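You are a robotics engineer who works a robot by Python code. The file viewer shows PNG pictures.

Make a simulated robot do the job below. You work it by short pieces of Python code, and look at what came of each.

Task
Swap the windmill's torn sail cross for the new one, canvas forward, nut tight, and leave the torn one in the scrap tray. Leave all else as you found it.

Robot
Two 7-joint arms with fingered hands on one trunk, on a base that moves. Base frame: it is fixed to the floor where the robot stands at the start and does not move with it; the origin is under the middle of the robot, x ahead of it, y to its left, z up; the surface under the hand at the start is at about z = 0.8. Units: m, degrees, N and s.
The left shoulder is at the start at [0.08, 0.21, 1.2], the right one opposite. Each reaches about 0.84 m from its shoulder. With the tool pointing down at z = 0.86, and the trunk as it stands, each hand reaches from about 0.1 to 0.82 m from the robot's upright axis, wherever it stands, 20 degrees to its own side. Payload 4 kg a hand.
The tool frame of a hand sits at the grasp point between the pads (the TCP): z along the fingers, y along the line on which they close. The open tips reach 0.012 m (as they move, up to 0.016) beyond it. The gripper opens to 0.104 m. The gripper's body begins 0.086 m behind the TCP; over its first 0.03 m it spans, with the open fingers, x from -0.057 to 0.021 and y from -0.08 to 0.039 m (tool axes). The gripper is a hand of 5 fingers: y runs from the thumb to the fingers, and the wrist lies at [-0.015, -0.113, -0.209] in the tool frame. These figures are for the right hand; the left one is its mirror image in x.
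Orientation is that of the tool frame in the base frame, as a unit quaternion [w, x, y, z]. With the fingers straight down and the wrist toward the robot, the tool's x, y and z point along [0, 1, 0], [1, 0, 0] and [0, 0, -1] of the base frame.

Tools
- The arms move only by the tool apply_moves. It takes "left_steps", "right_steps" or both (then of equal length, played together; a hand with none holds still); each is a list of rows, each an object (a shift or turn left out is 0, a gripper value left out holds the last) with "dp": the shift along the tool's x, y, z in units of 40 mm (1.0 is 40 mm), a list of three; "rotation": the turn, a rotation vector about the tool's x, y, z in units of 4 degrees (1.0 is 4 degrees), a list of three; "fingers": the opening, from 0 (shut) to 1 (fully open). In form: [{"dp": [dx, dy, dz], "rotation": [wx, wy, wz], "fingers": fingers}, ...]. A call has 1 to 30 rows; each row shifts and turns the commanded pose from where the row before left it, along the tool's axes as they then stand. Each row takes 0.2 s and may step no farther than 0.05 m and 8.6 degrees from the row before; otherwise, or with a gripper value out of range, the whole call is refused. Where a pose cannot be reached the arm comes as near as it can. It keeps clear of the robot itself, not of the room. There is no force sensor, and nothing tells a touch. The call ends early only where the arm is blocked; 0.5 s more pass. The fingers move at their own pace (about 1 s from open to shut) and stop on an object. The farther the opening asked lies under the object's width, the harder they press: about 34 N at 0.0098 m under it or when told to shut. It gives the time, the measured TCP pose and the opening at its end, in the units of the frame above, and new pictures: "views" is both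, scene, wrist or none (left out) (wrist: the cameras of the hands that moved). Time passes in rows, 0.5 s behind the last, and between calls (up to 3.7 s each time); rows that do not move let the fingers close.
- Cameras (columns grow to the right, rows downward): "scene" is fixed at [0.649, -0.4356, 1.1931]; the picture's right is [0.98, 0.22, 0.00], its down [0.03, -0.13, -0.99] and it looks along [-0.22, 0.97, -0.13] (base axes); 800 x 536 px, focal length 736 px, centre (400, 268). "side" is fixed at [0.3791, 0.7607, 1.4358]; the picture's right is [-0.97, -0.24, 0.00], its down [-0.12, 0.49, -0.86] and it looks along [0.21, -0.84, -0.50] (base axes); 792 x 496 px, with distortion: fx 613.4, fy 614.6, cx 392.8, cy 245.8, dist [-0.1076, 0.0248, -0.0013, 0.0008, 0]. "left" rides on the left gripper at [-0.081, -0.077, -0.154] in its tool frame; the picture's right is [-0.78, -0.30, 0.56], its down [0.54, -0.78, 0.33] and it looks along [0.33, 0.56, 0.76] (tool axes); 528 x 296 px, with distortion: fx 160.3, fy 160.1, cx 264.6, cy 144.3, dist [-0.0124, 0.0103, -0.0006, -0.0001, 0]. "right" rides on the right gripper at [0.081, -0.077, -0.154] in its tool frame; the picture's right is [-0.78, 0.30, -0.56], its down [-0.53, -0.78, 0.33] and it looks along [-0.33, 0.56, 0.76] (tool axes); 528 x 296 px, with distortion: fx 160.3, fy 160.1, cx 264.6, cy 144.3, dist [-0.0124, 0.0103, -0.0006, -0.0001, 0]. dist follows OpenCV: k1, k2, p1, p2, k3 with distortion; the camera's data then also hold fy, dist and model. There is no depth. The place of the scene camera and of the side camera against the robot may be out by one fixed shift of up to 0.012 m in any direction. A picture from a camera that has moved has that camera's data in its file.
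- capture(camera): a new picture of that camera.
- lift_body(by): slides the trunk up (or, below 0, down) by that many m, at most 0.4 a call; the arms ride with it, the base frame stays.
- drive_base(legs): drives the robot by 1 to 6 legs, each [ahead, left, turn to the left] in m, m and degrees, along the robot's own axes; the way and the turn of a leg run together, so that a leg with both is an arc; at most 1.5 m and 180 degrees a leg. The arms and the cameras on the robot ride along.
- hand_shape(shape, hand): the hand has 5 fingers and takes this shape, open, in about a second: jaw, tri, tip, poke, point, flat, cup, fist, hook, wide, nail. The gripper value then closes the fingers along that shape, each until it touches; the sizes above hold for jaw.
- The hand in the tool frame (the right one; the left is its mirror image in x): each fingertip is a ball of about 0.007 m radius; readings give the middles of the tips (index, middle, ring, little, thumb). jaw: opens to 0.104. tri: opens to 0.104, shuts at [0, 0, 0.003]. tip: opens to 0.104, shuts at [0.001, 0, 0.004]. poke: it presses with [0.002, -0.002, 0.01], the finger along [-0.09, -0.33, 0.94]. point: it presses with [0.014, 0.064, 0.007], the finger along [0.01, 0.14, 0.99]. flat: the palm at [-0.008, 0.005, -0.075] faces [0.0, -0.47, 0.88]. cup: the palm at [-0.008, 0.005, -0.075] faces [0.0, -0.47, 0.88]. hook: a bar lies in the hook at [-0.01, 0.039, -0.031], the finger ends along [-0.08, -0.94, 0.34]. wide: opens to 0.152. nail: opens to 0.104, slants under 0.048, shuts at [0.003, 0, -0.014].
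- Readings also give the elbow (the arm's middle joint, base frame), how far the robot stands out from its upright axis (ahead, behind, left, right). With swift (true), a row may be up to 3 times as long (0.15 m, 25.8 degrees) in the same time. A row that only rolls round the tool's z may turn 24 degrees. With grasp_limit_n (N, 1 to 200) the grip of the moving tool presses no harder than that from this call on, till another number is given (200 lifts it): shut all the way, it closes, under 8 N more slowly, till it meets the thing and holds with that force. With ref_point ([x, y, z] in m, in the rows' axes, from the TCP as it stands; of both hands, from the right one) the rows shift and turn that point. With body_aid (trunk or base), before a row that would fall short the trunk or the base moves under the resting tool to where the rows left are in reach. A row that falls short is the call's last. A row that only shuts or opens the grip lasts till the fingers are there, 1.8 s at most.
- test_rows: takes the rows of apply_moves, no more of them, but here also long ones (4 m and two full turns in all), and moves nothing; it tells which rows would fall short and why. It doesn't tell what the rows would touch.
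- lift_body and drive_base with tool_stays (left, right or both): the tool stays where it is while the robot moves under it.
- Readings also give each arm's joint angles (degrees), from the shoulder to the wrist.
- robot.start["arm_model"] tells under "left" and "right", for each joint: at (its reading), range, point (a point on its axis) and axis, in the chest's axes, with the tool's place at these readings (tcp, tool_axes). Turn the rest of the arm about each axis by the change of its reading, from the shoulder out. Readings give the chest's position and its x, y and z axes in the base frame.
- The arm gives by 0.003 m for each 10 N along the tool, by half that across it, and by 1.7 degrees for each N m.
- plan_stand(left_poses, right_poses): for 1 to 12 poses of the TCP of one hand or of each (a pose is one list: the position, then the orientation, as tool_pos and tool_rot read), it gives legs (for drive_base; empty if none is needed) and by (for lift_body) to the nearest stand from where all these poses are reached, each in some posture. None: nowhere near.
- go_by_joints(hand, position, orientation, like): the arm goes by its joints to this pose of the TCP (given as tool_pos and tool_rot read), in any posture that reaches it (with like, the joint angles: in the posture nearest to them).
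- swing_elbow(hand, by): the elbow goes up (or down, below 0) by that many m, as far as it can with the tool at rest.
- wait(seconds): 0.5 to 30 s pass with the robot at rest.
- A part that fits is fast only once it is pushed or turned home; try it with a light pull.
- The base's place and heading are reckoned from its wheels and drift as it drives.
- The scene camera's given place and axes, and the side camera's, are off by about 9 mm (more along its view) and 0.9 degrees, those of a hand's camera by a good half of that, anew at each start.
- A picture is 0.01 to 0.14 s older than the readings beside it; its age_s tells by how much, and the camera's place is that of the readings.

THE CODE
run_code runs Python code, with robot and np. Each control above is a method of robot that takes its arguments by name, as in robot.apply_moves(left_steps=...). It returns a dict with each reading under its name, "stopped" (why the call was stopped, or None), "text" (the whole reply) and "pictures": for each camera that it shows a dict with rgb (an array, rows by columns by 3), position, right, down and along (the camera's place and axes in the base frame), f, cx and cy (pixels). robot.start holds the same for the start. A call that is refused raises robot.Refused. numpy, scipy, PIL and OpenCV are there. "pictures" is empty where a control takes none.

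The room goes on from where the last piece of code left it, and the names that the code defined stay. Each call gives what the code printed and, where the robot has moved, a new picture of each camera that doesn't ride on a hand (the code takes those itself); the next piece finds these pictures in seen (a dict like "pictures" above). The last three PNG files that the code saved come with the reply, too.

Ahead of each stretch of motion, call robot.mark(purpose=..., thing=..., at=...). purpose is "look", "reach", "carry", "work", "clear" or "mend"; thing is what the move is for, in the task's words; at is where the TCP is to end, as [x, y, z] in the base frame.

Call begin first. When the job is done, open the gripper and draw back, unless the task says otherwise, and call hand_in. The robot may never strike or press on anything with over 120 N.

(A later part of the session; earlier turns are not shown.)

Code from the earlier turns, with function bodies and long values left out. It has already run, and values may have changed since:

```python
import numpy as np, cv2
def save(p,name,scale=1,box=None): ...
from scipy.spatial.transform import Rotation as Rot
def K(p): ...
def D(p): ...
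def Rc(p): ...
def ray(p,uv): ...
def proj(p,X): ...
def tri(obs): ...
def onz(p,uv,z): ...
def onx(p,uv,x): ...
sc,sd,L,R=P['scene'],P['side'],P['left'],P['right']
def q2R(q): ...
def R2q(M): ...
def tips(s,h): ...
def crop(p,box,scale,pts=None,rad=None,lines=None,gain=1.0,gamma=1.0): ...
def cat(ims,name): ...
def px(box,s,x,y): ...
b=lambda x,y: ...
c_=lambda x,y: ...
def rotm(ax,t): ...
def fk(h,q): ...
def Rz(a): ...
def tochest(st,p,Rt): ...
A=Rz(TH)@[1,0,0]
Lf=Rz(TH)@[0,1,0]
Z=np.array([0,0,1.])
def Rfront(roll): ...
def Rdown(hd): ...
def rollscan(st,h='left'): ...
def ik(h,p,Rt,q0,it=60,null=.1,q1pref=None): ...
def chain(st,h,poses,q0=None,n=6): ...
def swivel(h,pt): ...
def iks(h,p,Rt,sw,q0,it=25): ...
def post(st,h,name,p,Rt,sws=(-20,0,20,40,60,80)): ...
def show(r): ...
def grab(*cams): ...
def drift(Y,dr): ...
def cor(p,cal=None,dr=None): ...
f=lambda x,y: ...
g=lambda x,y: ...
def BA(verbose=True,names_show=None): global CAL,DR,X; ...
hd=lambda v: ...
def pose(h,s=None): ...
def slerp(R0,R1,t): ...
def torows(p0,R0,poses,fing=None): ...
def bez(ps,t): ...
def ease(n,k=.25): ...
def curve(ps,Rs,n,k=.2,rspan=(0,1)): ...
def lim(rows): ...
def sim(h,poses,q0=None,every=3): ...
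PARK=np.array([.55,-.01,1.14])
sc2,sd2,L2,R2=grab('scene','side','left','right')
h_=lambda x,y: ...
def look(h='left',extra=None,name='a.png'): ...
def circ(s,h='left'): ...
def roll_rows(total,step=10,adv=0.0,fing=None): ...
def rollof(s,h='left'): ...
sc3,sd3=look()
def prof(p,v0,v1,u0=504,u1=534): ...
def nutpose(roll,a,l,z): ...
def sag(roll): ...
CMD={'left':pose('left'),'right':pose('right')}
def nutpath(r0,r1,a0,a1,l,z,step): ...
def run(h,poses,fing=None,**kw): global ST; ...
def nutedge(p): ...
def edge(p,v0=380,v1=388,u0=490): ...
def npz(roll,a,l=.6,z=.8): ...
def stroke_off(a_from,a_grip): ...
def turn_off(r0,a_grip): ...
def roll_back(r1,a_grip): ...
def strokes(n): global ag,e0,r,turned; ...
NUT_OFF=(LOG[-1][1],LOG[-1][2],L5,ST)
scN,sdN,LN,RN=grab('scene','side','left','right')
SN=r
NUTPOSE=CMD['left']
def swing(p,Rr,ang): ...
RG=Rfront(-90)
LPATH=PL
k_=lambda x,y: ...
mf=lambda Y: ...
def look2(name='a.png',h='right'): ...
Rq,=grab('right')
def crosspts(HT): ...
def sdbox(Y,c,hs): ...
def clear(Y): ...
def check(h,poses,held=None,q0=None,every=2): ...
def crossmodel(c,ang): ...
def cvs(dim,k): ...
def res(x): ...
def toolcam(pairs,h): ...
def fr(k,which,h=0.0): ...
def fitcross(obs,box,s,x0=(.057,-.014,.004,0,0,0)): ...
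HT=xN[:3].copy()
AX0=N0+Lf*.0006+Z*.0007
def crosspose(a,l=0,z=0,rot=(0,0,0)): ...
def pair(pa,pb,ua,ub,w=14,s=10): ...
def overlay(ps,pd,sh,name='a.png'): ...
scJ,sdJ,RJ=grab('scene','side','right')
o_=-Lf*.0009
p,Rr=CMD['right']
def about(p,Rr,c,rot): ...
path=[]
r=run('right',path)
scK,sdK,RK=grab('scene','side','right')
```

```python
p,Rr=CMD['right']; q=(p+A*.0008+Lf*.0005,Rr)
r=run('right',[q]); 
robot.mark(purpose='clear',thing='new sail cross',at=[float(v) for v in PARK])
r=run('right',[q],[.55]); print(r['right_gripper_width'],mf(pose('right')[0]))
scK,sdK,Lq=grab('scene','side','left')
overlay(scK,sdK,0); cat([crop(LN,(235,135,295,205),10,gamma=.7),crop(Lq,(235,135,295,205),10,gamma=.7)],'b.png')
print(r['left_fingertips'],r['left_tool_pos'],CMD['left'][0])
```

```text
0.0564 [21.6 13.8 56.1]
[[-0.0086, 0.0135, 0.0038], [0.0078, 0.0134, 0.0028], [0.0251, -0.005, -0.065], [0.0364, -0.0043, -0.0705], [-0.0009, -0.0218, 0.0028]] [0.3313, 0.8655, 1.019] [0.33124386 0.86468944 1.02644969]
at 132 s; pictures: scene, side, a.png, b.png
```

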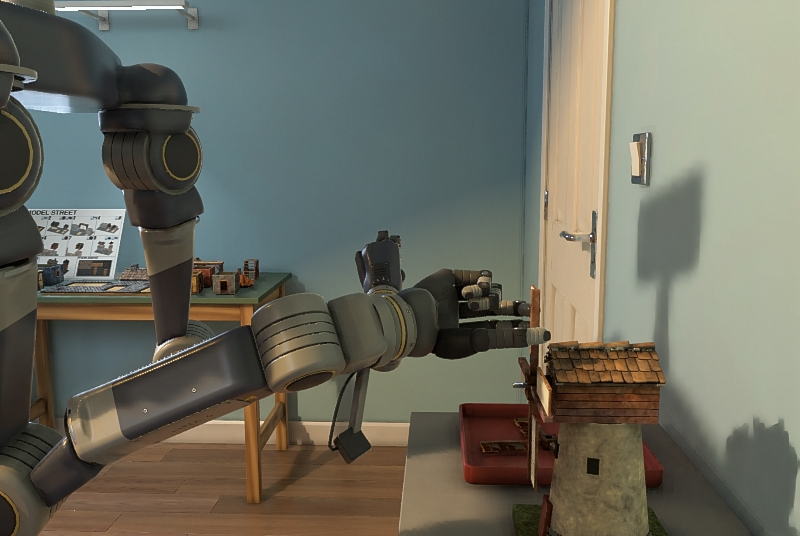

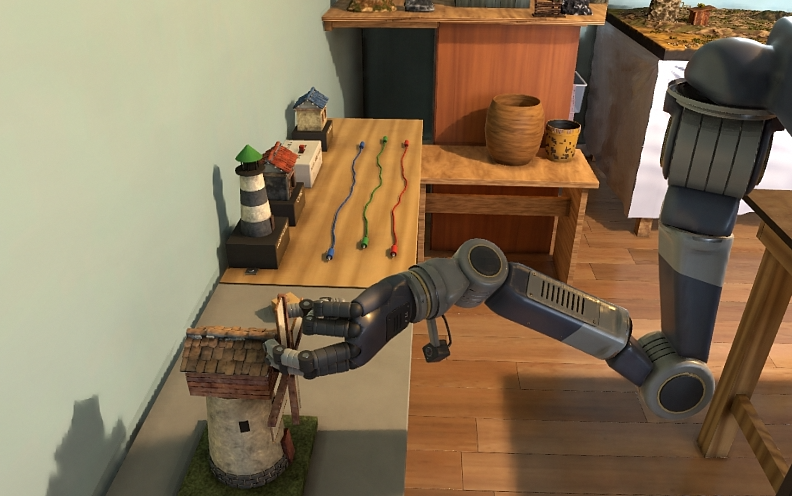

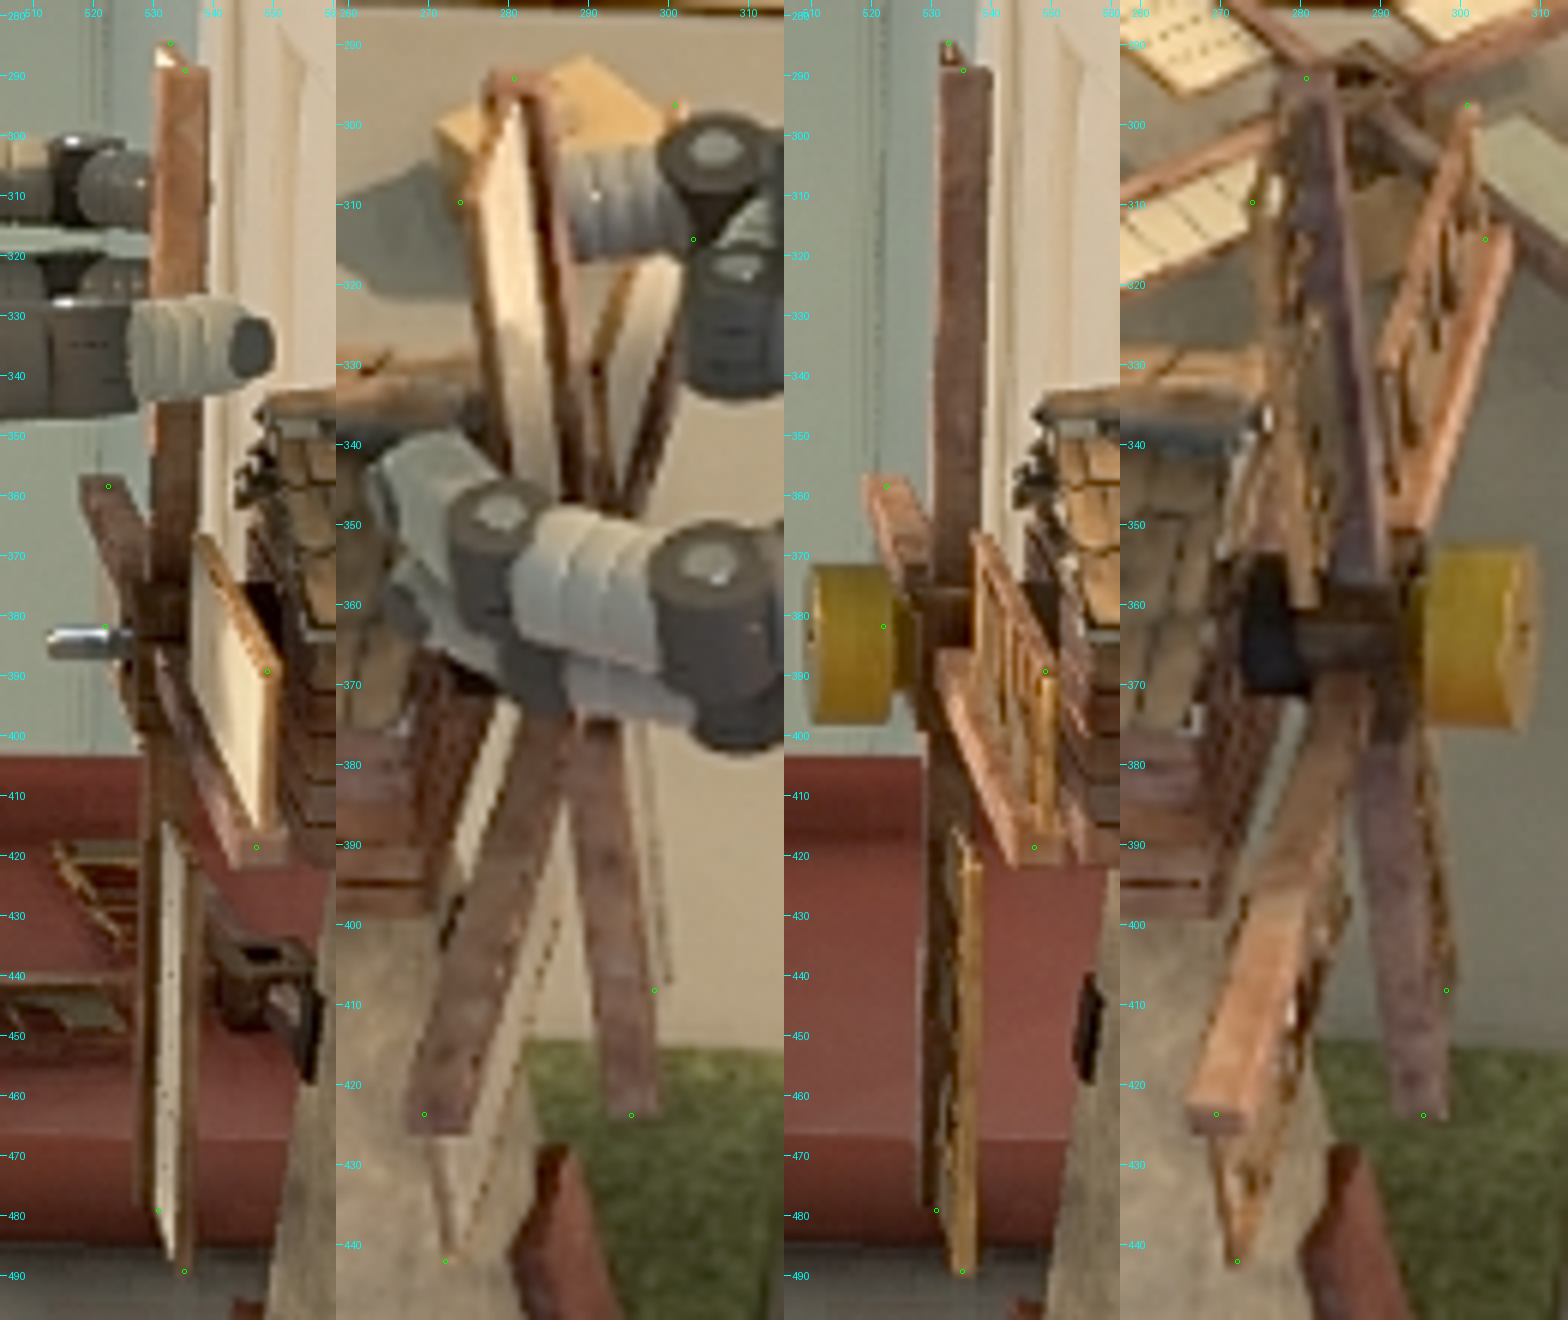

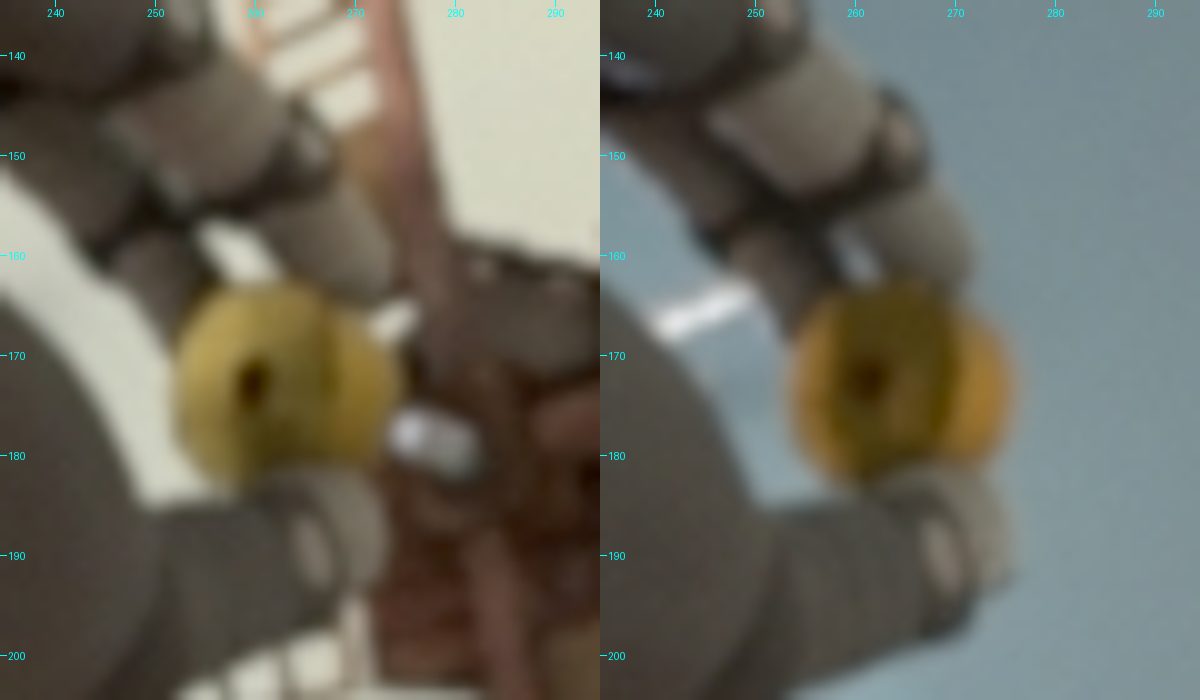

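```python
pl,Rl=pose('left'); pr,Rr=CMD['right']
print(np.degrees(Rot.from_matrix(CMD['left'][1].T@Rl).as_rotvec()).round(2))
tgt=(NUTPOSE[0]-A*.003+NUTPOSE[1]@[.0015,0,0],NUTPOSE[1])
base=LPATH[::-1]+[NUTPOSE]; d0=pl-base[0][0]; dR=base[0][1].T@Rl; n=len(base)-1
PL=[]
for i,(p_,R_) in enumerate(base[1:]):
    t=(i+1)/n; PL.append((p_+d0*(1-t)+(tgt[0]-NUTPOSE[0])*t,R_@slerp(dR,np.eye(3),t)))
PL=[(pl,Rl)]*3+PL
PR=[(pr-A*d,Rr) for d in (.006,.018,.035)]+curve([pr-A*.035,pr-A*.09-Lf*.02,[.52,.10,1.10],PARK+[.005,.01,0]],[Rr,RG],14,k=.15)
PR+=[PR[-1]]*(len(PL)-len(PR))
rl=torows(pl,Rl,PL); rr=torows(pr,Rr,PR); print(len(rl),lim(rl),lim(rr))
for i in range(0,len(PL),3): print(i,PL[i][0].round(2),PR[i][0].round(2))
t=robot.test_rows(left_steps=rl,right_steps=rr)['text']; print(t[:80])
if t.startswith('every'):
    robot.mark(purpose='carry',thing='nut to the stud',at=[float(v) for v in tgt[0]])
    r=robot.apply_moves(left_steps=rl,right_steps=rr); ST=r; CMD['left']=PL[-1]; CMD['right']=PR[-1]; show(r); print(rollof(r),rollof(SN),r['left_fingertips'])
    scM,sdM,LM,RM=grab('scene','side','left','right')
    cat([crop(scM,(465,355,555,415),9,gamma=.7),crop(sdM,(270,335,350,395),9,gamma=.7)],'a.png')
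    cat([crop(scN,(465,355,555,415),9,gamma=.7),crop(sdN,(270,335,350,395),9,gamma=.7)],'c.png')
    cat([crop(LM,(235,135,315,205),10,gamma=.7),crop(LN,(235,135,315,205),10,gamma=.7)],'b.png')
```

```text
[ 0.29  0.17 -0.23]
26 (np.float64(0.0469), np.float64(5.84)) (np.float64(0.0302), np.float64(0.11))
0 [0.33 0.87 1.02] [0.6  0.28 1.03]
3 [0.34 0.86 1.02] [0.57 0.27 1.03]
6 [0.4  0.81 1.01] [0.55 0.23 1.04]
9 [0.49 0.7  1.01] [0.53 0.16 1.07]
12 [0.54 0.58 1.  ] [0.54 0.08 1.11]
15 [0.55 0.45 0.99] [0.55 0.01 1.14]
18 [0.53 0.34 0.98] [0.56 0.   1.14]
21 [0.52 0.25 0.98] [0.56 0.   1.14]
24 [0.56 0.26 0.98] [0.56 0.   1.14]
every row is in reach
left fingertips at the last pose, as now bent (base frame)
stopped None t 137.8 base [0.0517, 0.2476, 10.3] chest [0.0514, 0.2486, 1.1999]
  left [0.5613, 0.2612, 0.9789] [0.498, 0.406, 0.58, 0.5] w 0.0172 tri q [-12.5, 28.2, -71.0, 62.2, -99.7, -91.7, 121.1] elb [0.2277, 0.4846, 0.9314]
  right [0.5576, 0.0008, 1.1405] [0.705, -0.063, 0.704, 0.061] w 0.0564 tri q [-71.5, -47.8, 110.2, 114.5, 119.8, -55.5, -141.9] elb [0.12, -0.1539, 0.9946]
('roll -9.9', 'axis tilt', array([ 0.12, -0.19]), 'ref a,l,z mm', array([-27.9,   2. ,   2.8])) ('roll -10.3', 'axis tilt', array([-0.03,  0.08]), 'ref a,l,z mm', array([-24.3,   0.4,   0.6])) [[-0.0086, 0.0135, 0.0038], [0.0081, 0.0128, 0.003], [0.0251, -0.005, -0.065], [0.0364, -0.0043, -0.0705], [-0.0006, -0.0199, 0.0024]]
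at 138 s; pictures: scene, side, a.png, c.png, b.png
```

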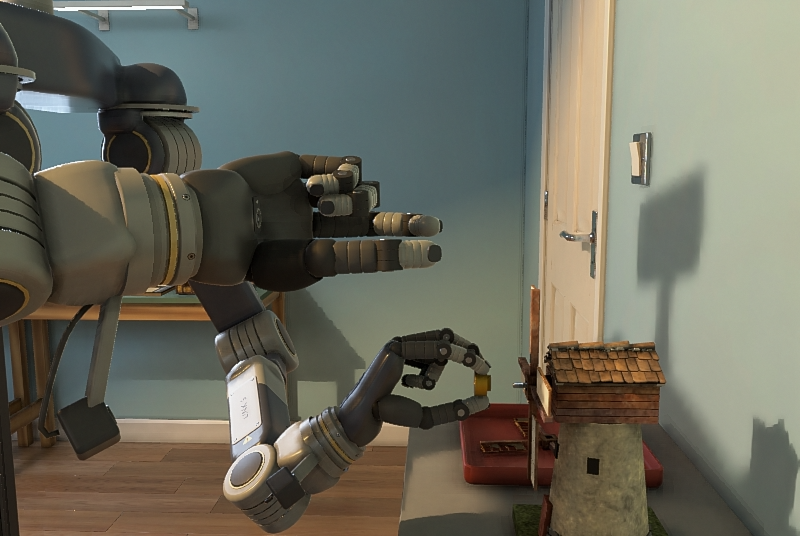

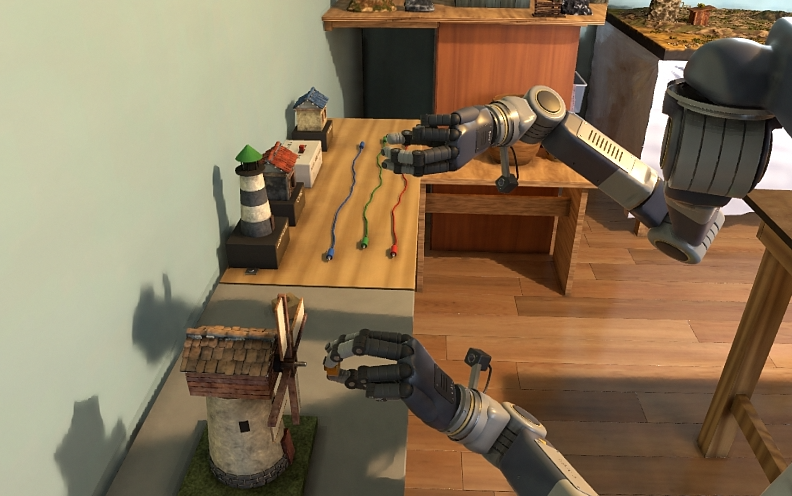

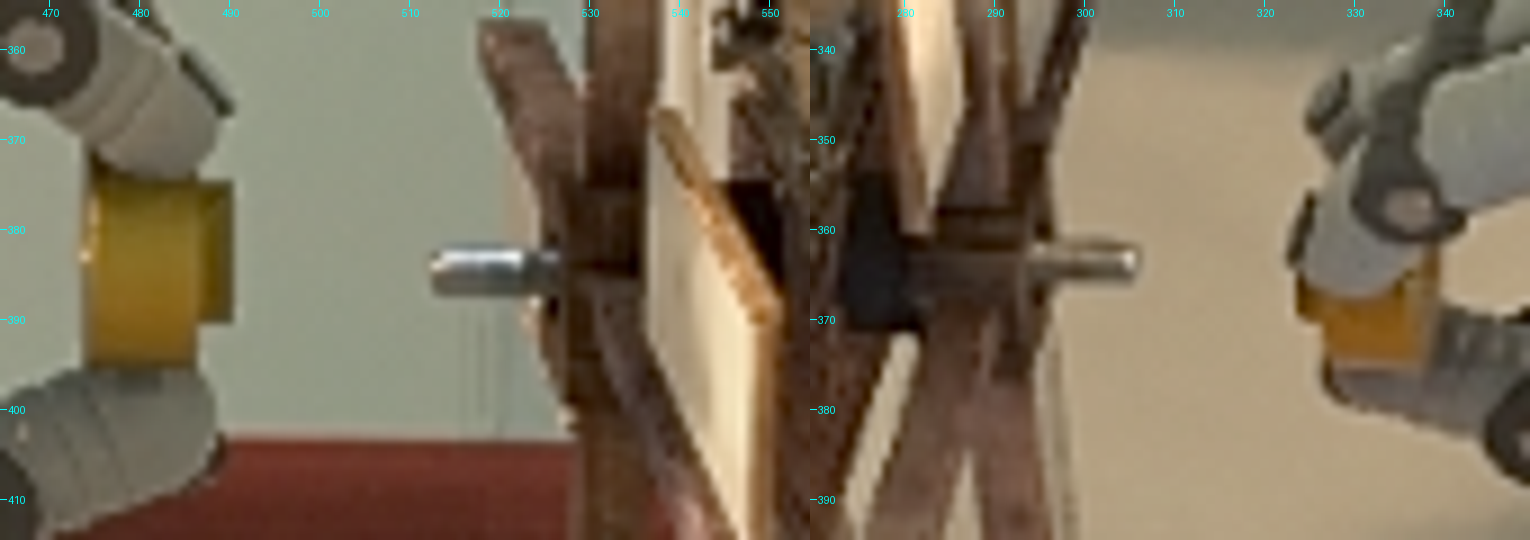

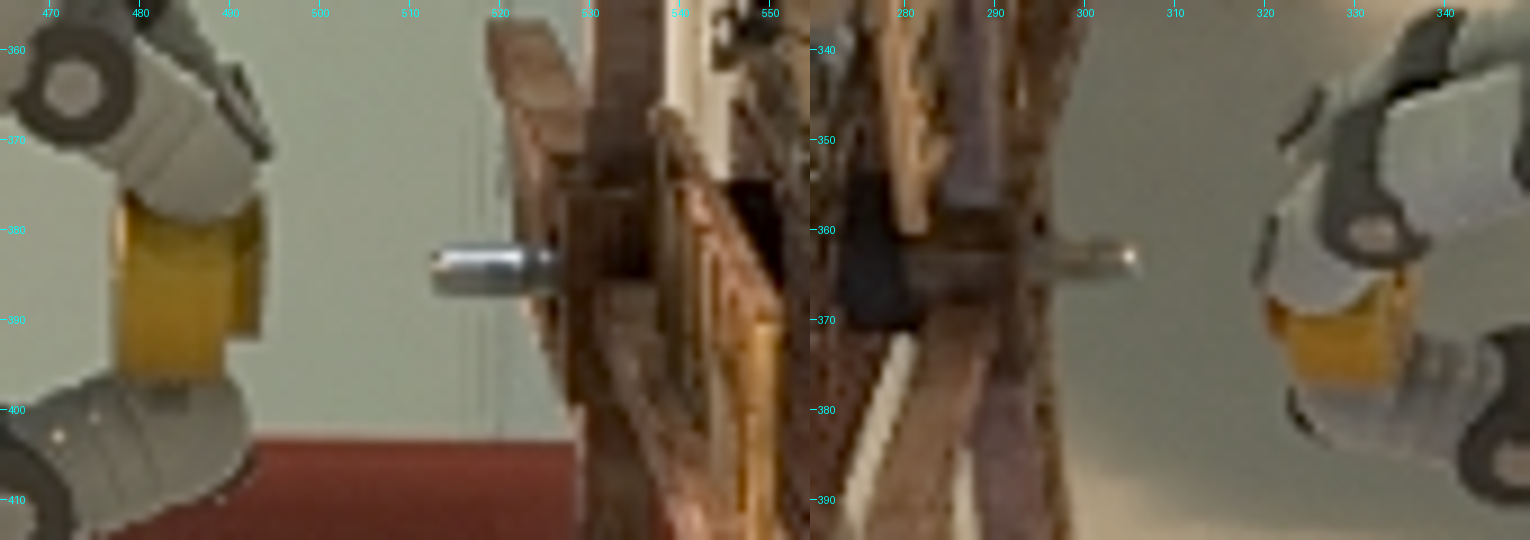

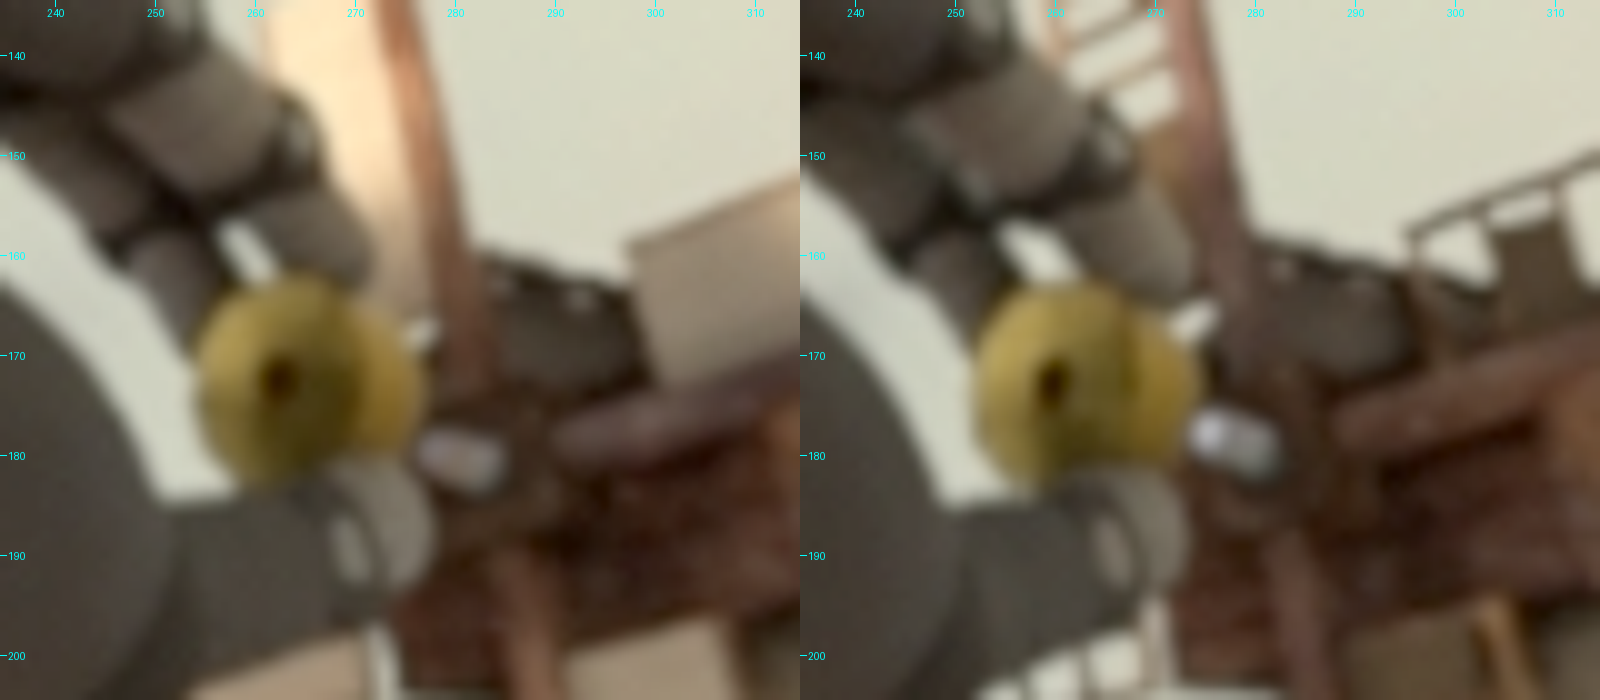

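```python
def yellow(p):
    a=p['rgb'].astype(float); return ((a[...,0]+a[...,1])/2-a[...,2])/(a.sum(2)/3+12)
def vedge(p,u0,u1,v0,v1,top=False):
    y=yellow(p)[v0:v1,u0:u1].mean(1)
    if top: y=y[::-1]
    th=(np.max(y[:4])+np.min(y[-4:]))/2; i=np.argmax(y<th); e=i-1+(y[i-1]-th)/(y[i-1]-y[i])
    return round(v1-1-e if top else v0+e,2)
print('scene knob bottom: seated',vedge(sc2,513,520,392,403),'off',vedge(scN,480,487,391,402),'now',vedge(scM,476,484,389,400))
print('scene neck now',vedge(scM,487,490,369,380,True),vedge(scM,487,490,385,396),'off',vedge(scN,490,493,370,382,True),vedge(scN,490,493,387,398))
print('side knob bottom: seated',vedge(sd2,298,304,370,381),'off',vedge(sdN,325,331,373,383),'now',vedge(sdM,329,335,370,380))
cs_,cd_=cor(sc2),cor(sd2)
def nutoff(vs,vd,a):
    Y=AX0+A*(a+.0065); Y0=AX0+A*.0065
    ps=lambda Y:np.array([proj(cs_,Y)[1],proj(cd_,Y)[1]])
    e=np.array([vs-vedge(sc2,513,520,392,403),vd-vedge(sd2,298,304,370,381)])-(ps(Y)-ps(Y0))
    J=np.column_stack([ps(Y+Lf*.001)-ps(Y),ps(Y+Z*.001)-ps(Y)])
    return np.linalg.solve(J,e).round(2),J.round(2)
print('off',nutoff(vedge(scN,480,487,391,402),vedge(sdN,325,331,373,383),-.0305))
print('now',nutoff(vedge(scM,476,484,389,400),vedge(sdM,329,335,370,380),-.0342))
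print(edge(scM,380,388,462),edge(scN,382,390,466))
```

```text
scene knob bottom: seated 397.84 off 396.51 now 395.31
scene neck now 375.1 390.15 off 378.34 391.59
side knob bottom: seated 375.01 off 376.93 now 374.47
off (array([1.76, 0.48]), array([[-0.31, -0.99],
       [ 0.58, -0.67]]))
now (array([-0.53,  2.37]), array([[-0.31, -0.99],
       [ 0.58, -0.67]]))
473.41 476.69
at 138 s; pictures: none, as the robot has not moved
```

```python
p,Rr=CMD['left']; o_=Lf*.0008-Z*.002
r=run('left',[(p+o_*t+A*d,Rr) for t,d in ((.4,.004),(.8,.010),(1,.015),(1,.0185))]); print(rollof(r),r['left_fingertips'])
scM,sdM,LM=grab('scene','side','left')
cat([crop(scM,(480,360,545,410),12,gamma=.7),crop(sdM,(280,340,340,390),12,gamma=.7)],'a.png')
n0,n1=vedge(scM,506,509,370,382,True),vedge(scM,506,509,387,398); print('neck',n0,n1,(n0+n1)/2,'knob',vedge(scM,495,503,391,402),vedge(sdM,312,318,370,381),edge(scM,382,390,480))
print(nutoff(vedge(scM,495,503,391,402),vedge(sdM,312,318,370,381),-.0157))
st_=scM['rgb'][378:392,514:519].astype(float).mean((1,2)); print(st_.round(0))
```

```text
('roll -10.0', 'axis tilt', array([ 0.01, -0.19]), 'ref a,l,z mm', array([-10.1,   0.4,   1.7])) [[-0.0086, 0.0135, 0.0038], [0.0081, 0.0128, 0.003], [0.0251, -0.005, -0.065], [0.0364, -0.0043, -0.0705], [-0.0006, -0.0199, 0.0024]]
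neck 377.04 392.32 384.68 knob 397.39 375.49 492.19
(array([0.06, 0.28]), array([[-0.31, -0.99],
       [ 0.58, -0.67]]))
[114. 113. 114. 120.  87.  48.  40.  37.  35.  40. 113. 115. 112. 110.]
at 139 s; pictures: scene, side, a.png
```

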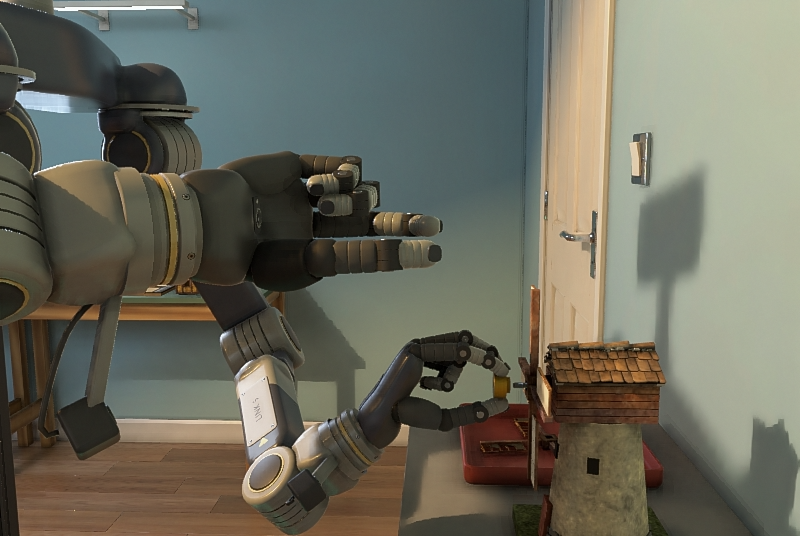

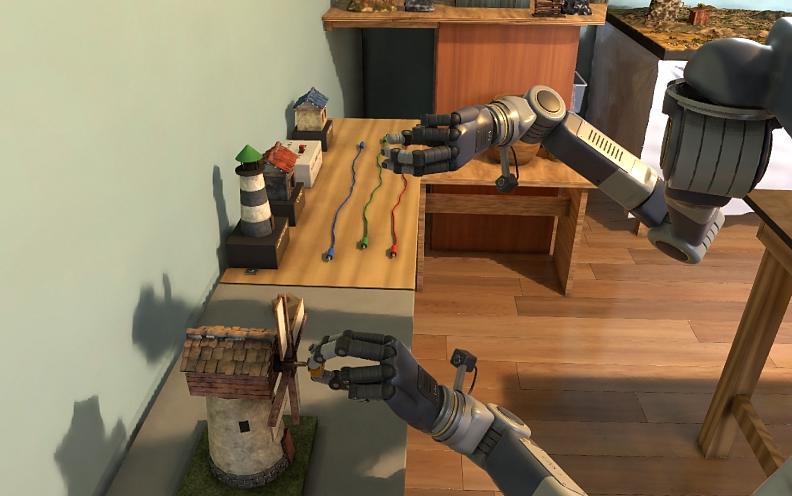

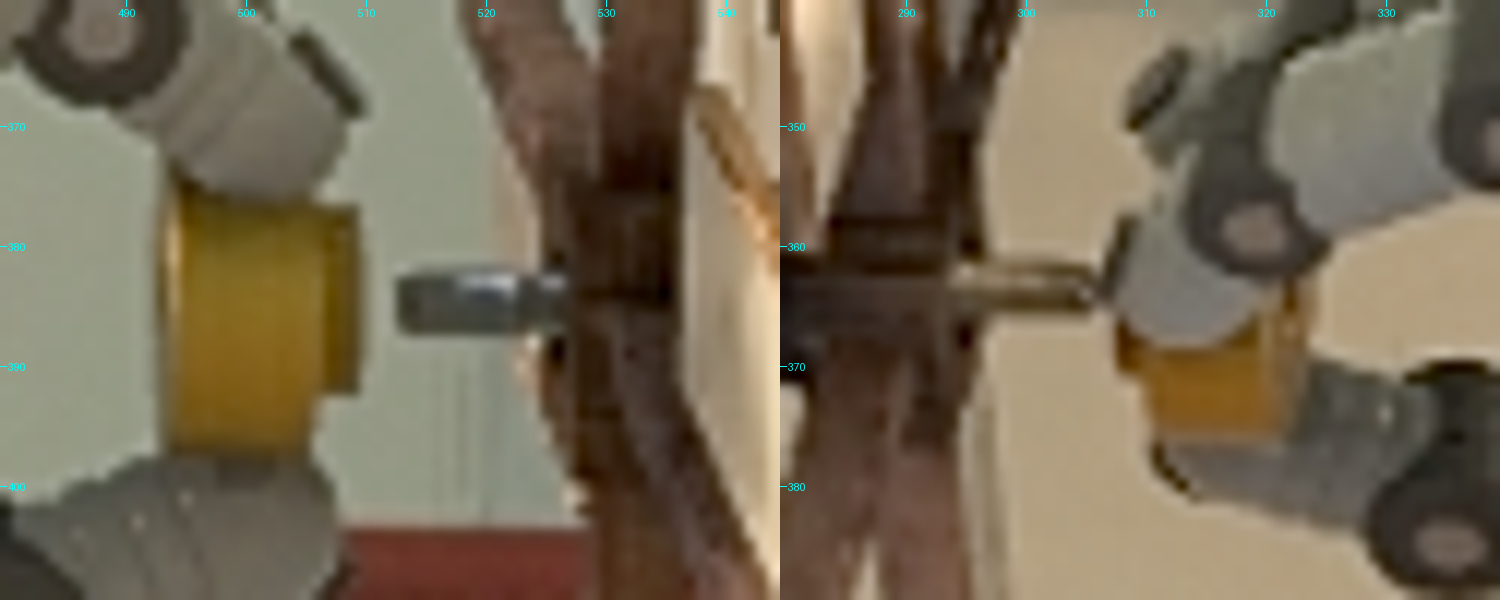

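```python
p,Rr=CMD['left']
robot.mark(purpose='work',thing='screw the nut on',at=[float(v) for v in p+A*.017])
r=run('left',[(p+A*d,Rr) for d in (.0025,.005,.008,.011,.013)]); print(rollof(r),r['left_fingertips'])
s1,s2=look(); print(edge(s1))
```

```text
('roll -9.9', 'axis tilt', array([ 0.02, -0.06]), 'ref a,l,z mm', array([2.9, 0.7, 1.7])) [[-0.0086, 0.0135, 0.0038], [0.0081, 0.0128, 0.003], [0.0251, -0.005, -0.065], [0.0364, -0.0043, -0.0705], [0.0005, -0.0208, 0.0032]]
504.5
at 140 s; pictures: scene, side, a.png
```

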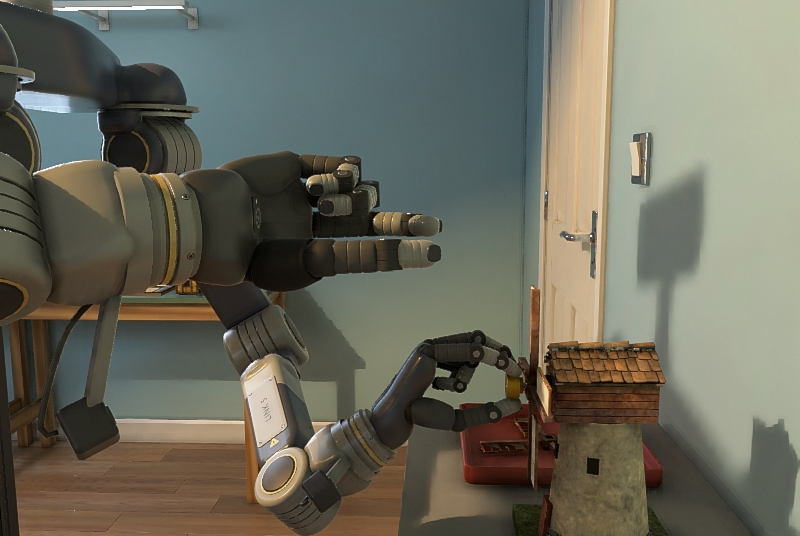

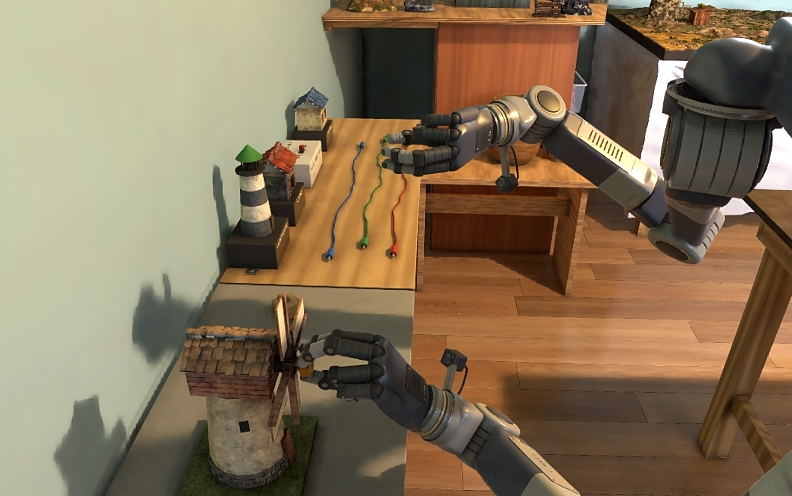

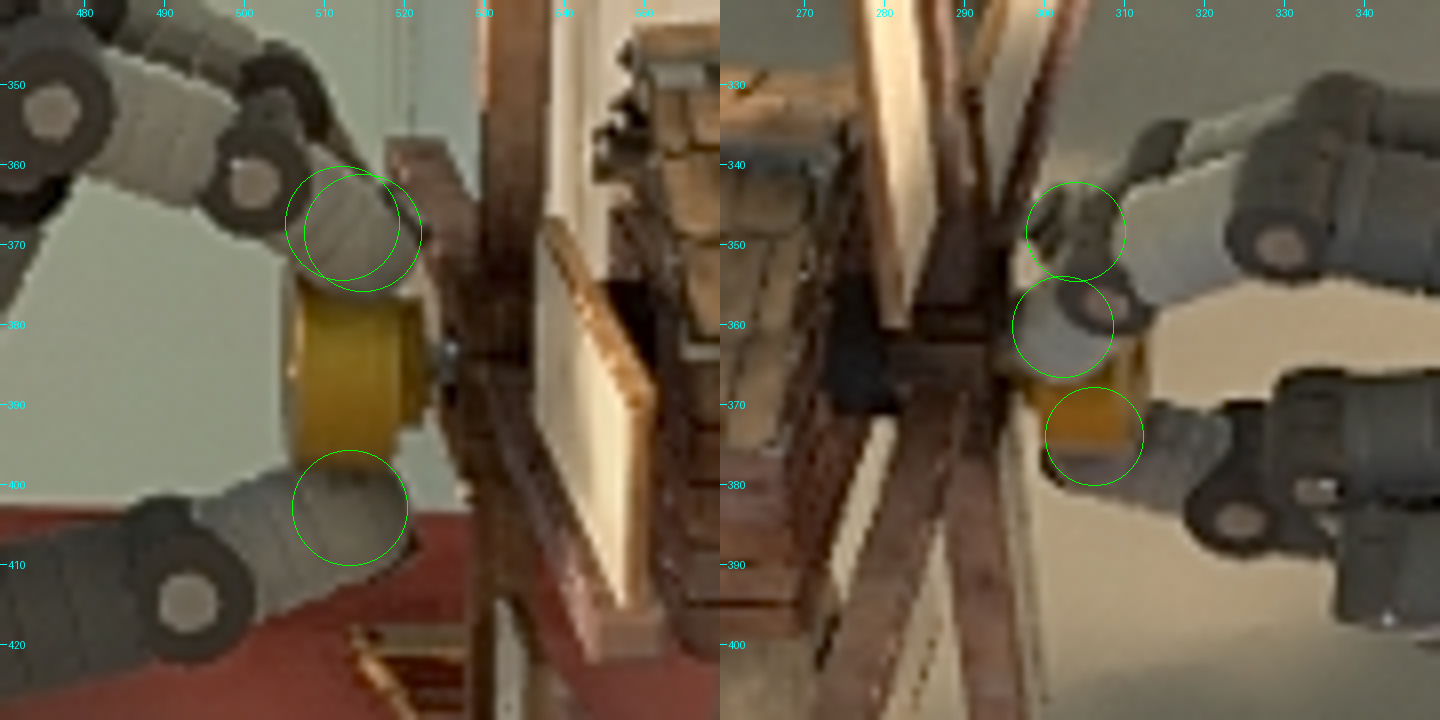

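```python
CMD['left']=npz(-10,2.9)
path=nutpath(-10,190,3.4,4.2,.6,.8,11)
r=run('left',path,grasp_limit_n=18); on=200; print(rollof(r),r['left_fingertips'],circ(r))
s1,s2=look(); print(edge(s1)); print(nutedge(NUT_OFF[0])[10:]); print(nutedge(s1)[10:]); LOG2=[(on,s1,s2,r)]
```

```text
('roll -169.9', 'axis tilt', array([-0.03, -0.1 ]), 'ref a,l,z mm', array([3.7, 2.6, 1.6])) [[-0.0081, 0.0137, 0.0037], [0.0099, 0.014, 0.0029], [0.0251, -0.005, -0.065], [0.0364, -0.0043, -0.0705], [0.0004, -0.0187, 0.001]] (array([ 0.0012, -0.0012,  0.0175]), array([0.5951, 0.2658, 0.9747]))
505.16
[101 101 103 107  48  41  59   4   8   9   8   8  11  11  11   9  11  13  16   2   3   8  17  14  23  17   8  16   4   5   5   7   4   7]
[101 101 101 102 105  84  40  45  44   4   7  10  11  12  12  12  12   7  10  13   8   1   1  13  77  21  14   8   6   5   5   3  10   3]
at 145 s; pictures: scene, side, a.png
```

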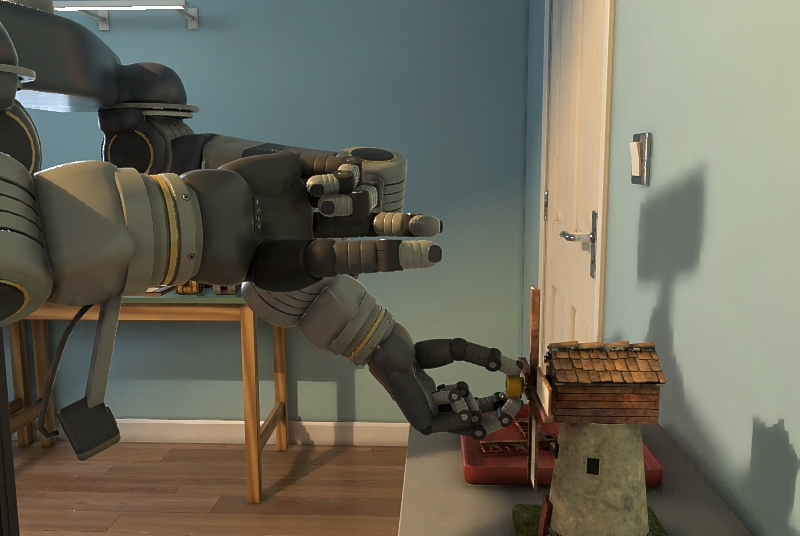

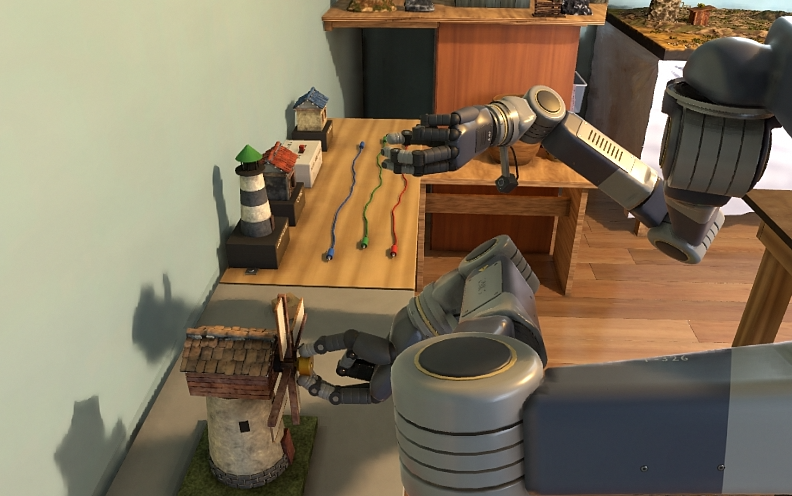

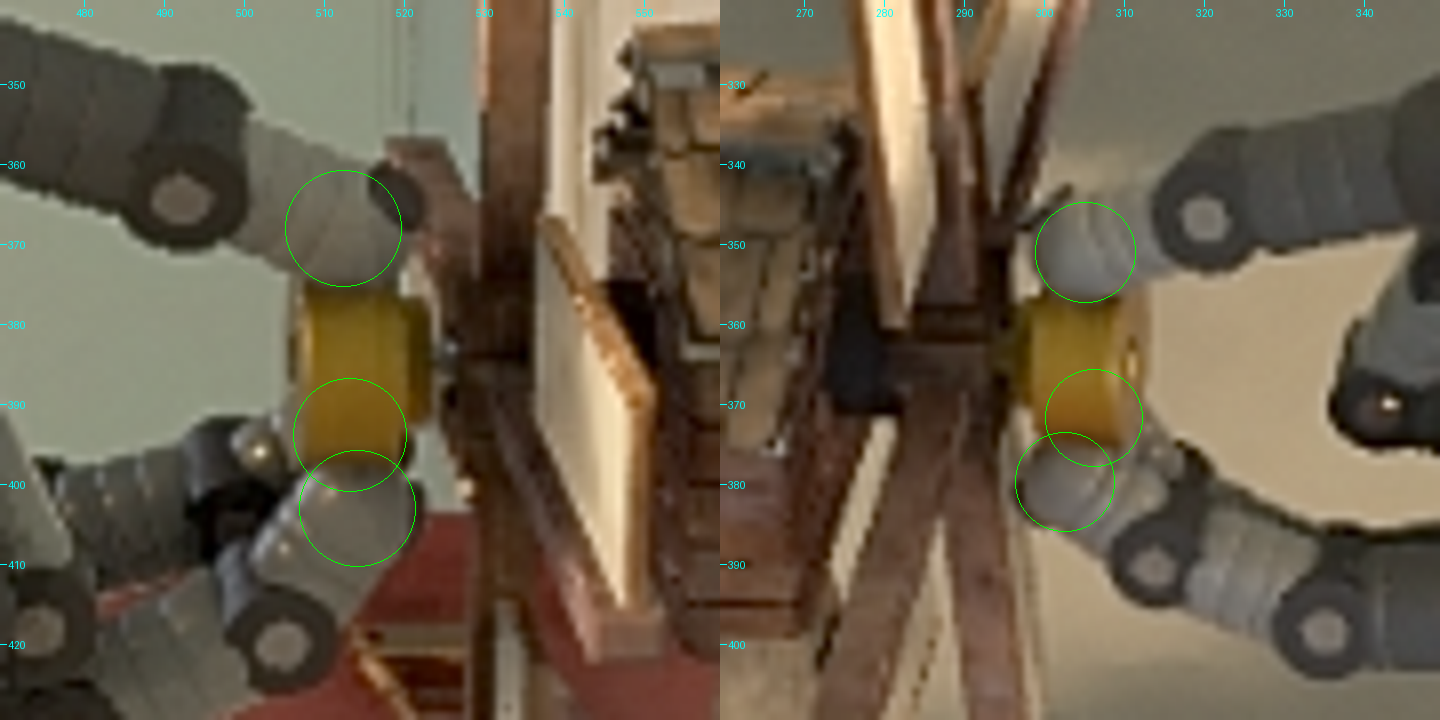

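```python
def meas(r):
    return np.array(rollof(r)[4])
def stroke_on(r1=190,force=18,r0=190,step=11):
    global on
    gap=(508.7-edge(LOG2[-1][1]))*.98; ag=5.0-gap
    m=meas(ST); CMD['left']=npz(r0,m[0])
    back=nutpath(r0,-10,min(m[0],ag+.5),ag,.6,.8,20)
    r=run('left',[CMD['left']]+back,[.40]+[None]*len(back))
    if r['stopped']: return False
    m=meas(r); d=(np.array([ag,.5,1.2])-m)*.7
    q=npz(-10,ag); CMD['left']=(q[0]-(A*d[0]+Lf*d[1]+Z*d[2])/1000,q[1])
    path=nutpath(-10,r1,ag,ag+.7*(r1+10)/200,.6,.8,step)
    r=run('left',[q,q]+path,[None,0.0]+[None]*len(path),grasp_limit_n=force); on+=r1+10
    s1,s2=look(); LOG2.append((on,s1,s2,r))
    print(on,'edge',edge(s1),'relaxed',m,'w',r['left_gripper_width'],r['left_fingertips'][:2],r['left_fingertips'][4],rollof(r))
    return not r['stopped']
for k in range(3):
    e0=edge(LOG2[-1][1])
    if not stroke_on() or edge(LOG2[-1][1])<e0+.15: break
```

```text
400 edge 505.51 relaxed [0.9 2.5 1.1] w 0.0141 [[-0.0091, 0.0142, 0.0052], [0.0096, 0.0135, 0.0041]] [-0.0003, -0.0198, 0.003] ('roll -169.6', 'axis tilt', array([-0.07, -0.25]), 'ref a,l,z mm', array([0.6, 2.3, 1.9]))
600 edge 505.88 relaxed [2.6 1.  1.3] w 0.0163 [[-0.01, 0.0119, 0.0044], [0.0086, 0.015, 0.0042]] [0.0016, -0.0192, 0.0023] ('roll -169.5', 'axis tilt', array([-0.06, -0.35]), 'ref a,l,z mm', array([3.1, 2.9, 2.5]))
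800 edge 506.53 relaxed [ 0.7 -0.4  4. ] w 0.0168 [[-0.0082, 0.0137, 0.0037], [0.0085, 0.0137, 0.0037]] [-0.0001, -0.0199, 0.0029] ('roll -169.6', 'axis tilt', array([0.02, 0.1 ]), 'ref a,l,z mm', array([3.1, 0.6, 2.2]))
at 175 s; pictures: scene, side, a.png
```

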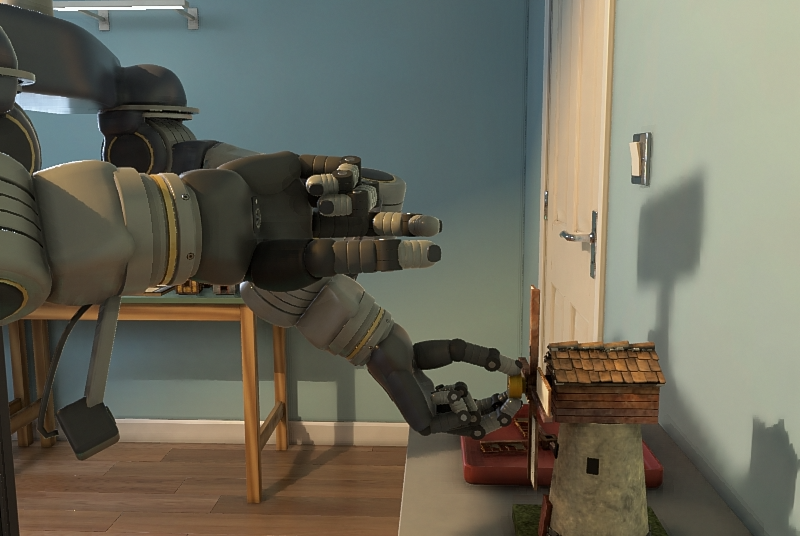

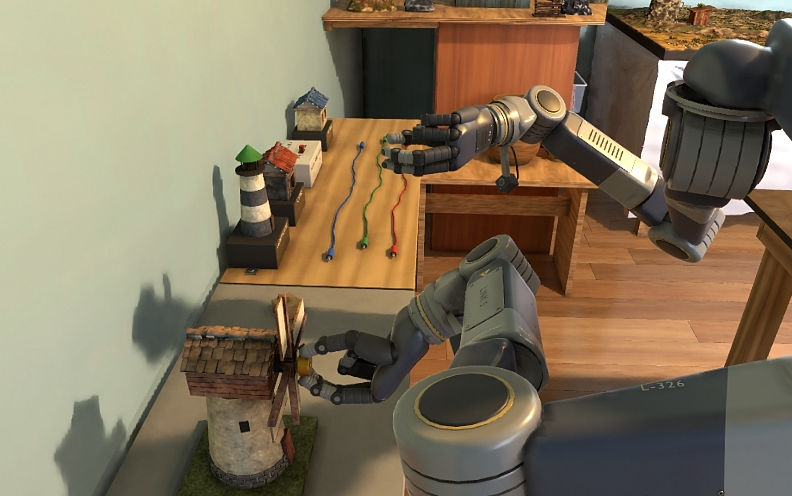

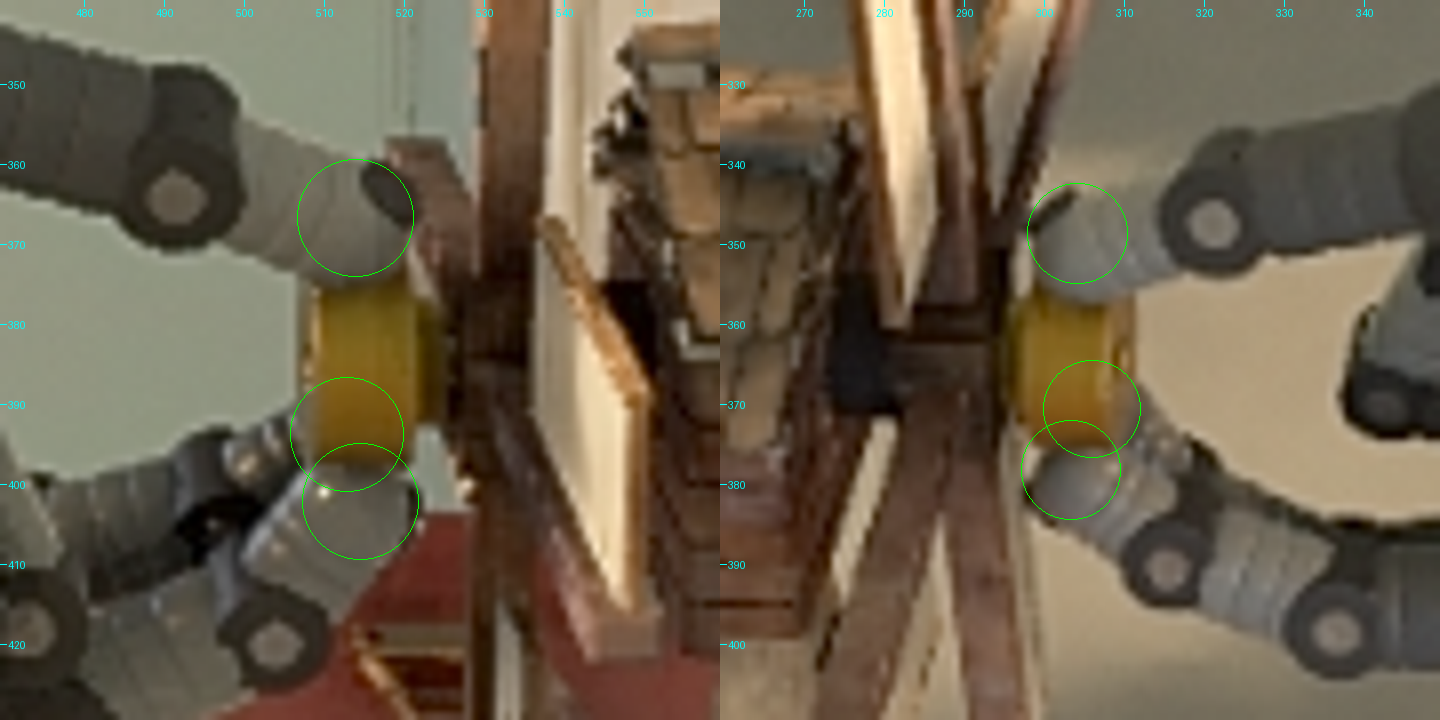

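```python
for k in range(3):
    e0=edge(LOG2[-1][1])
    if not stroke_on(force=20) or edge(LOG2[-1][1])<e0+.12: break
print(nutedge(sc)[12:]); print(nutedge(sc3)[12:])
for l_ in LOG2: print(nutedge(l_[1])[12:],l_[0])
```

```text
1000 edge 507.27 relaxed [ 2.2  1.3 -0.2] w 0.0174 [[-0.0088, 0.0145, 0.0043], [0.0099, 0.0147, 0.0043]] [0.0009, -0.0201, 0.0028] ('roll -169.5', 'axis tilt', array([-0.08, -0.13]), 'ref a,l,z mm', array([2.7, 1.9, 3.7]))
1200 edge 507.53 relaxed [3.2 0.9 1.4] w 0.0152 [[-0.0087, 0.0131, 0.0033], [0.0106, 0.013, 0.004]] [0.0012, -0.0197, 0.0031] ('roll -168.9', 'axis tilt', array([-0.11, -0.36]), 'ref a,l,z mm', array([3.4, 2.6, 1.5]))
1400 edge 508.36 relaxed [4.3 0.3 2.3] w 0.0161 [[-0.0077, 0.0129, 0.0037], [0.0097, 0.0131, 0.0042]] [0.0002, -0.0206, 0.0038] ('roll -169.3', 'axis tilt', array([-0.1 ,  0.12]), 'ref a,l,z mm', array([ 3.5,  1.1, -0.7]))
[101 101 101 101 102 102 105  61  44  75  21  11  15  14  14  16  12  12  13  12  15  23   0   2   5   5  13   5   5   7   6   8]
[102 101 102 101 102 103 109  54  42  56  20  14  15  14  14  16  12  11  12  13  16  22   1   3   8   6   0   2   4   4   2   4]
[101 102 105  84  40  45  44   4   7  10  11  12  12  12  12   7  10  13   8   1   1  13  77  21  14   8   6   5   5   3  10   3] 200
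[101 101 103 109  43  34  68   5   7  12  13  13  12  12  13   9  11  13  20   0   1   5  41  12  11   5   7   5   7   4   9   2] 400
[101 102 102 105  79  34  41  46   3   7  12  10  11  11  12   8   9  11  16  10   1   3  15   9  11   2   7   5   6   4   9   3] 600
[102 102 102 103 108  49  38  63   9   9  12  11  13  13  14  10  10  10  13  20   1   3  10   9   5   1   9   5   7   4  10   3] 800
[101 101 101 102 106  86  39  39  46   6   9  12  13  13  13   8   9   9  11  16  14   0   4  13   5   0   9   6   7   3   9   3] 1000
[101 101 102 102 104 111  46  30  65  16   8   9  12  13  15   8  10   7  11  14  20   0   2   7   7   0   6   5   7   3  10   3] 1200
[102 102 101 101 101 103  92  49  42  51   5   9  13  11  14   8   9   8   9  11  16  15   1   4  11   0   7   5   6   4   9   4] 1400
at 208 s; pictures: scene, side, a.png
```

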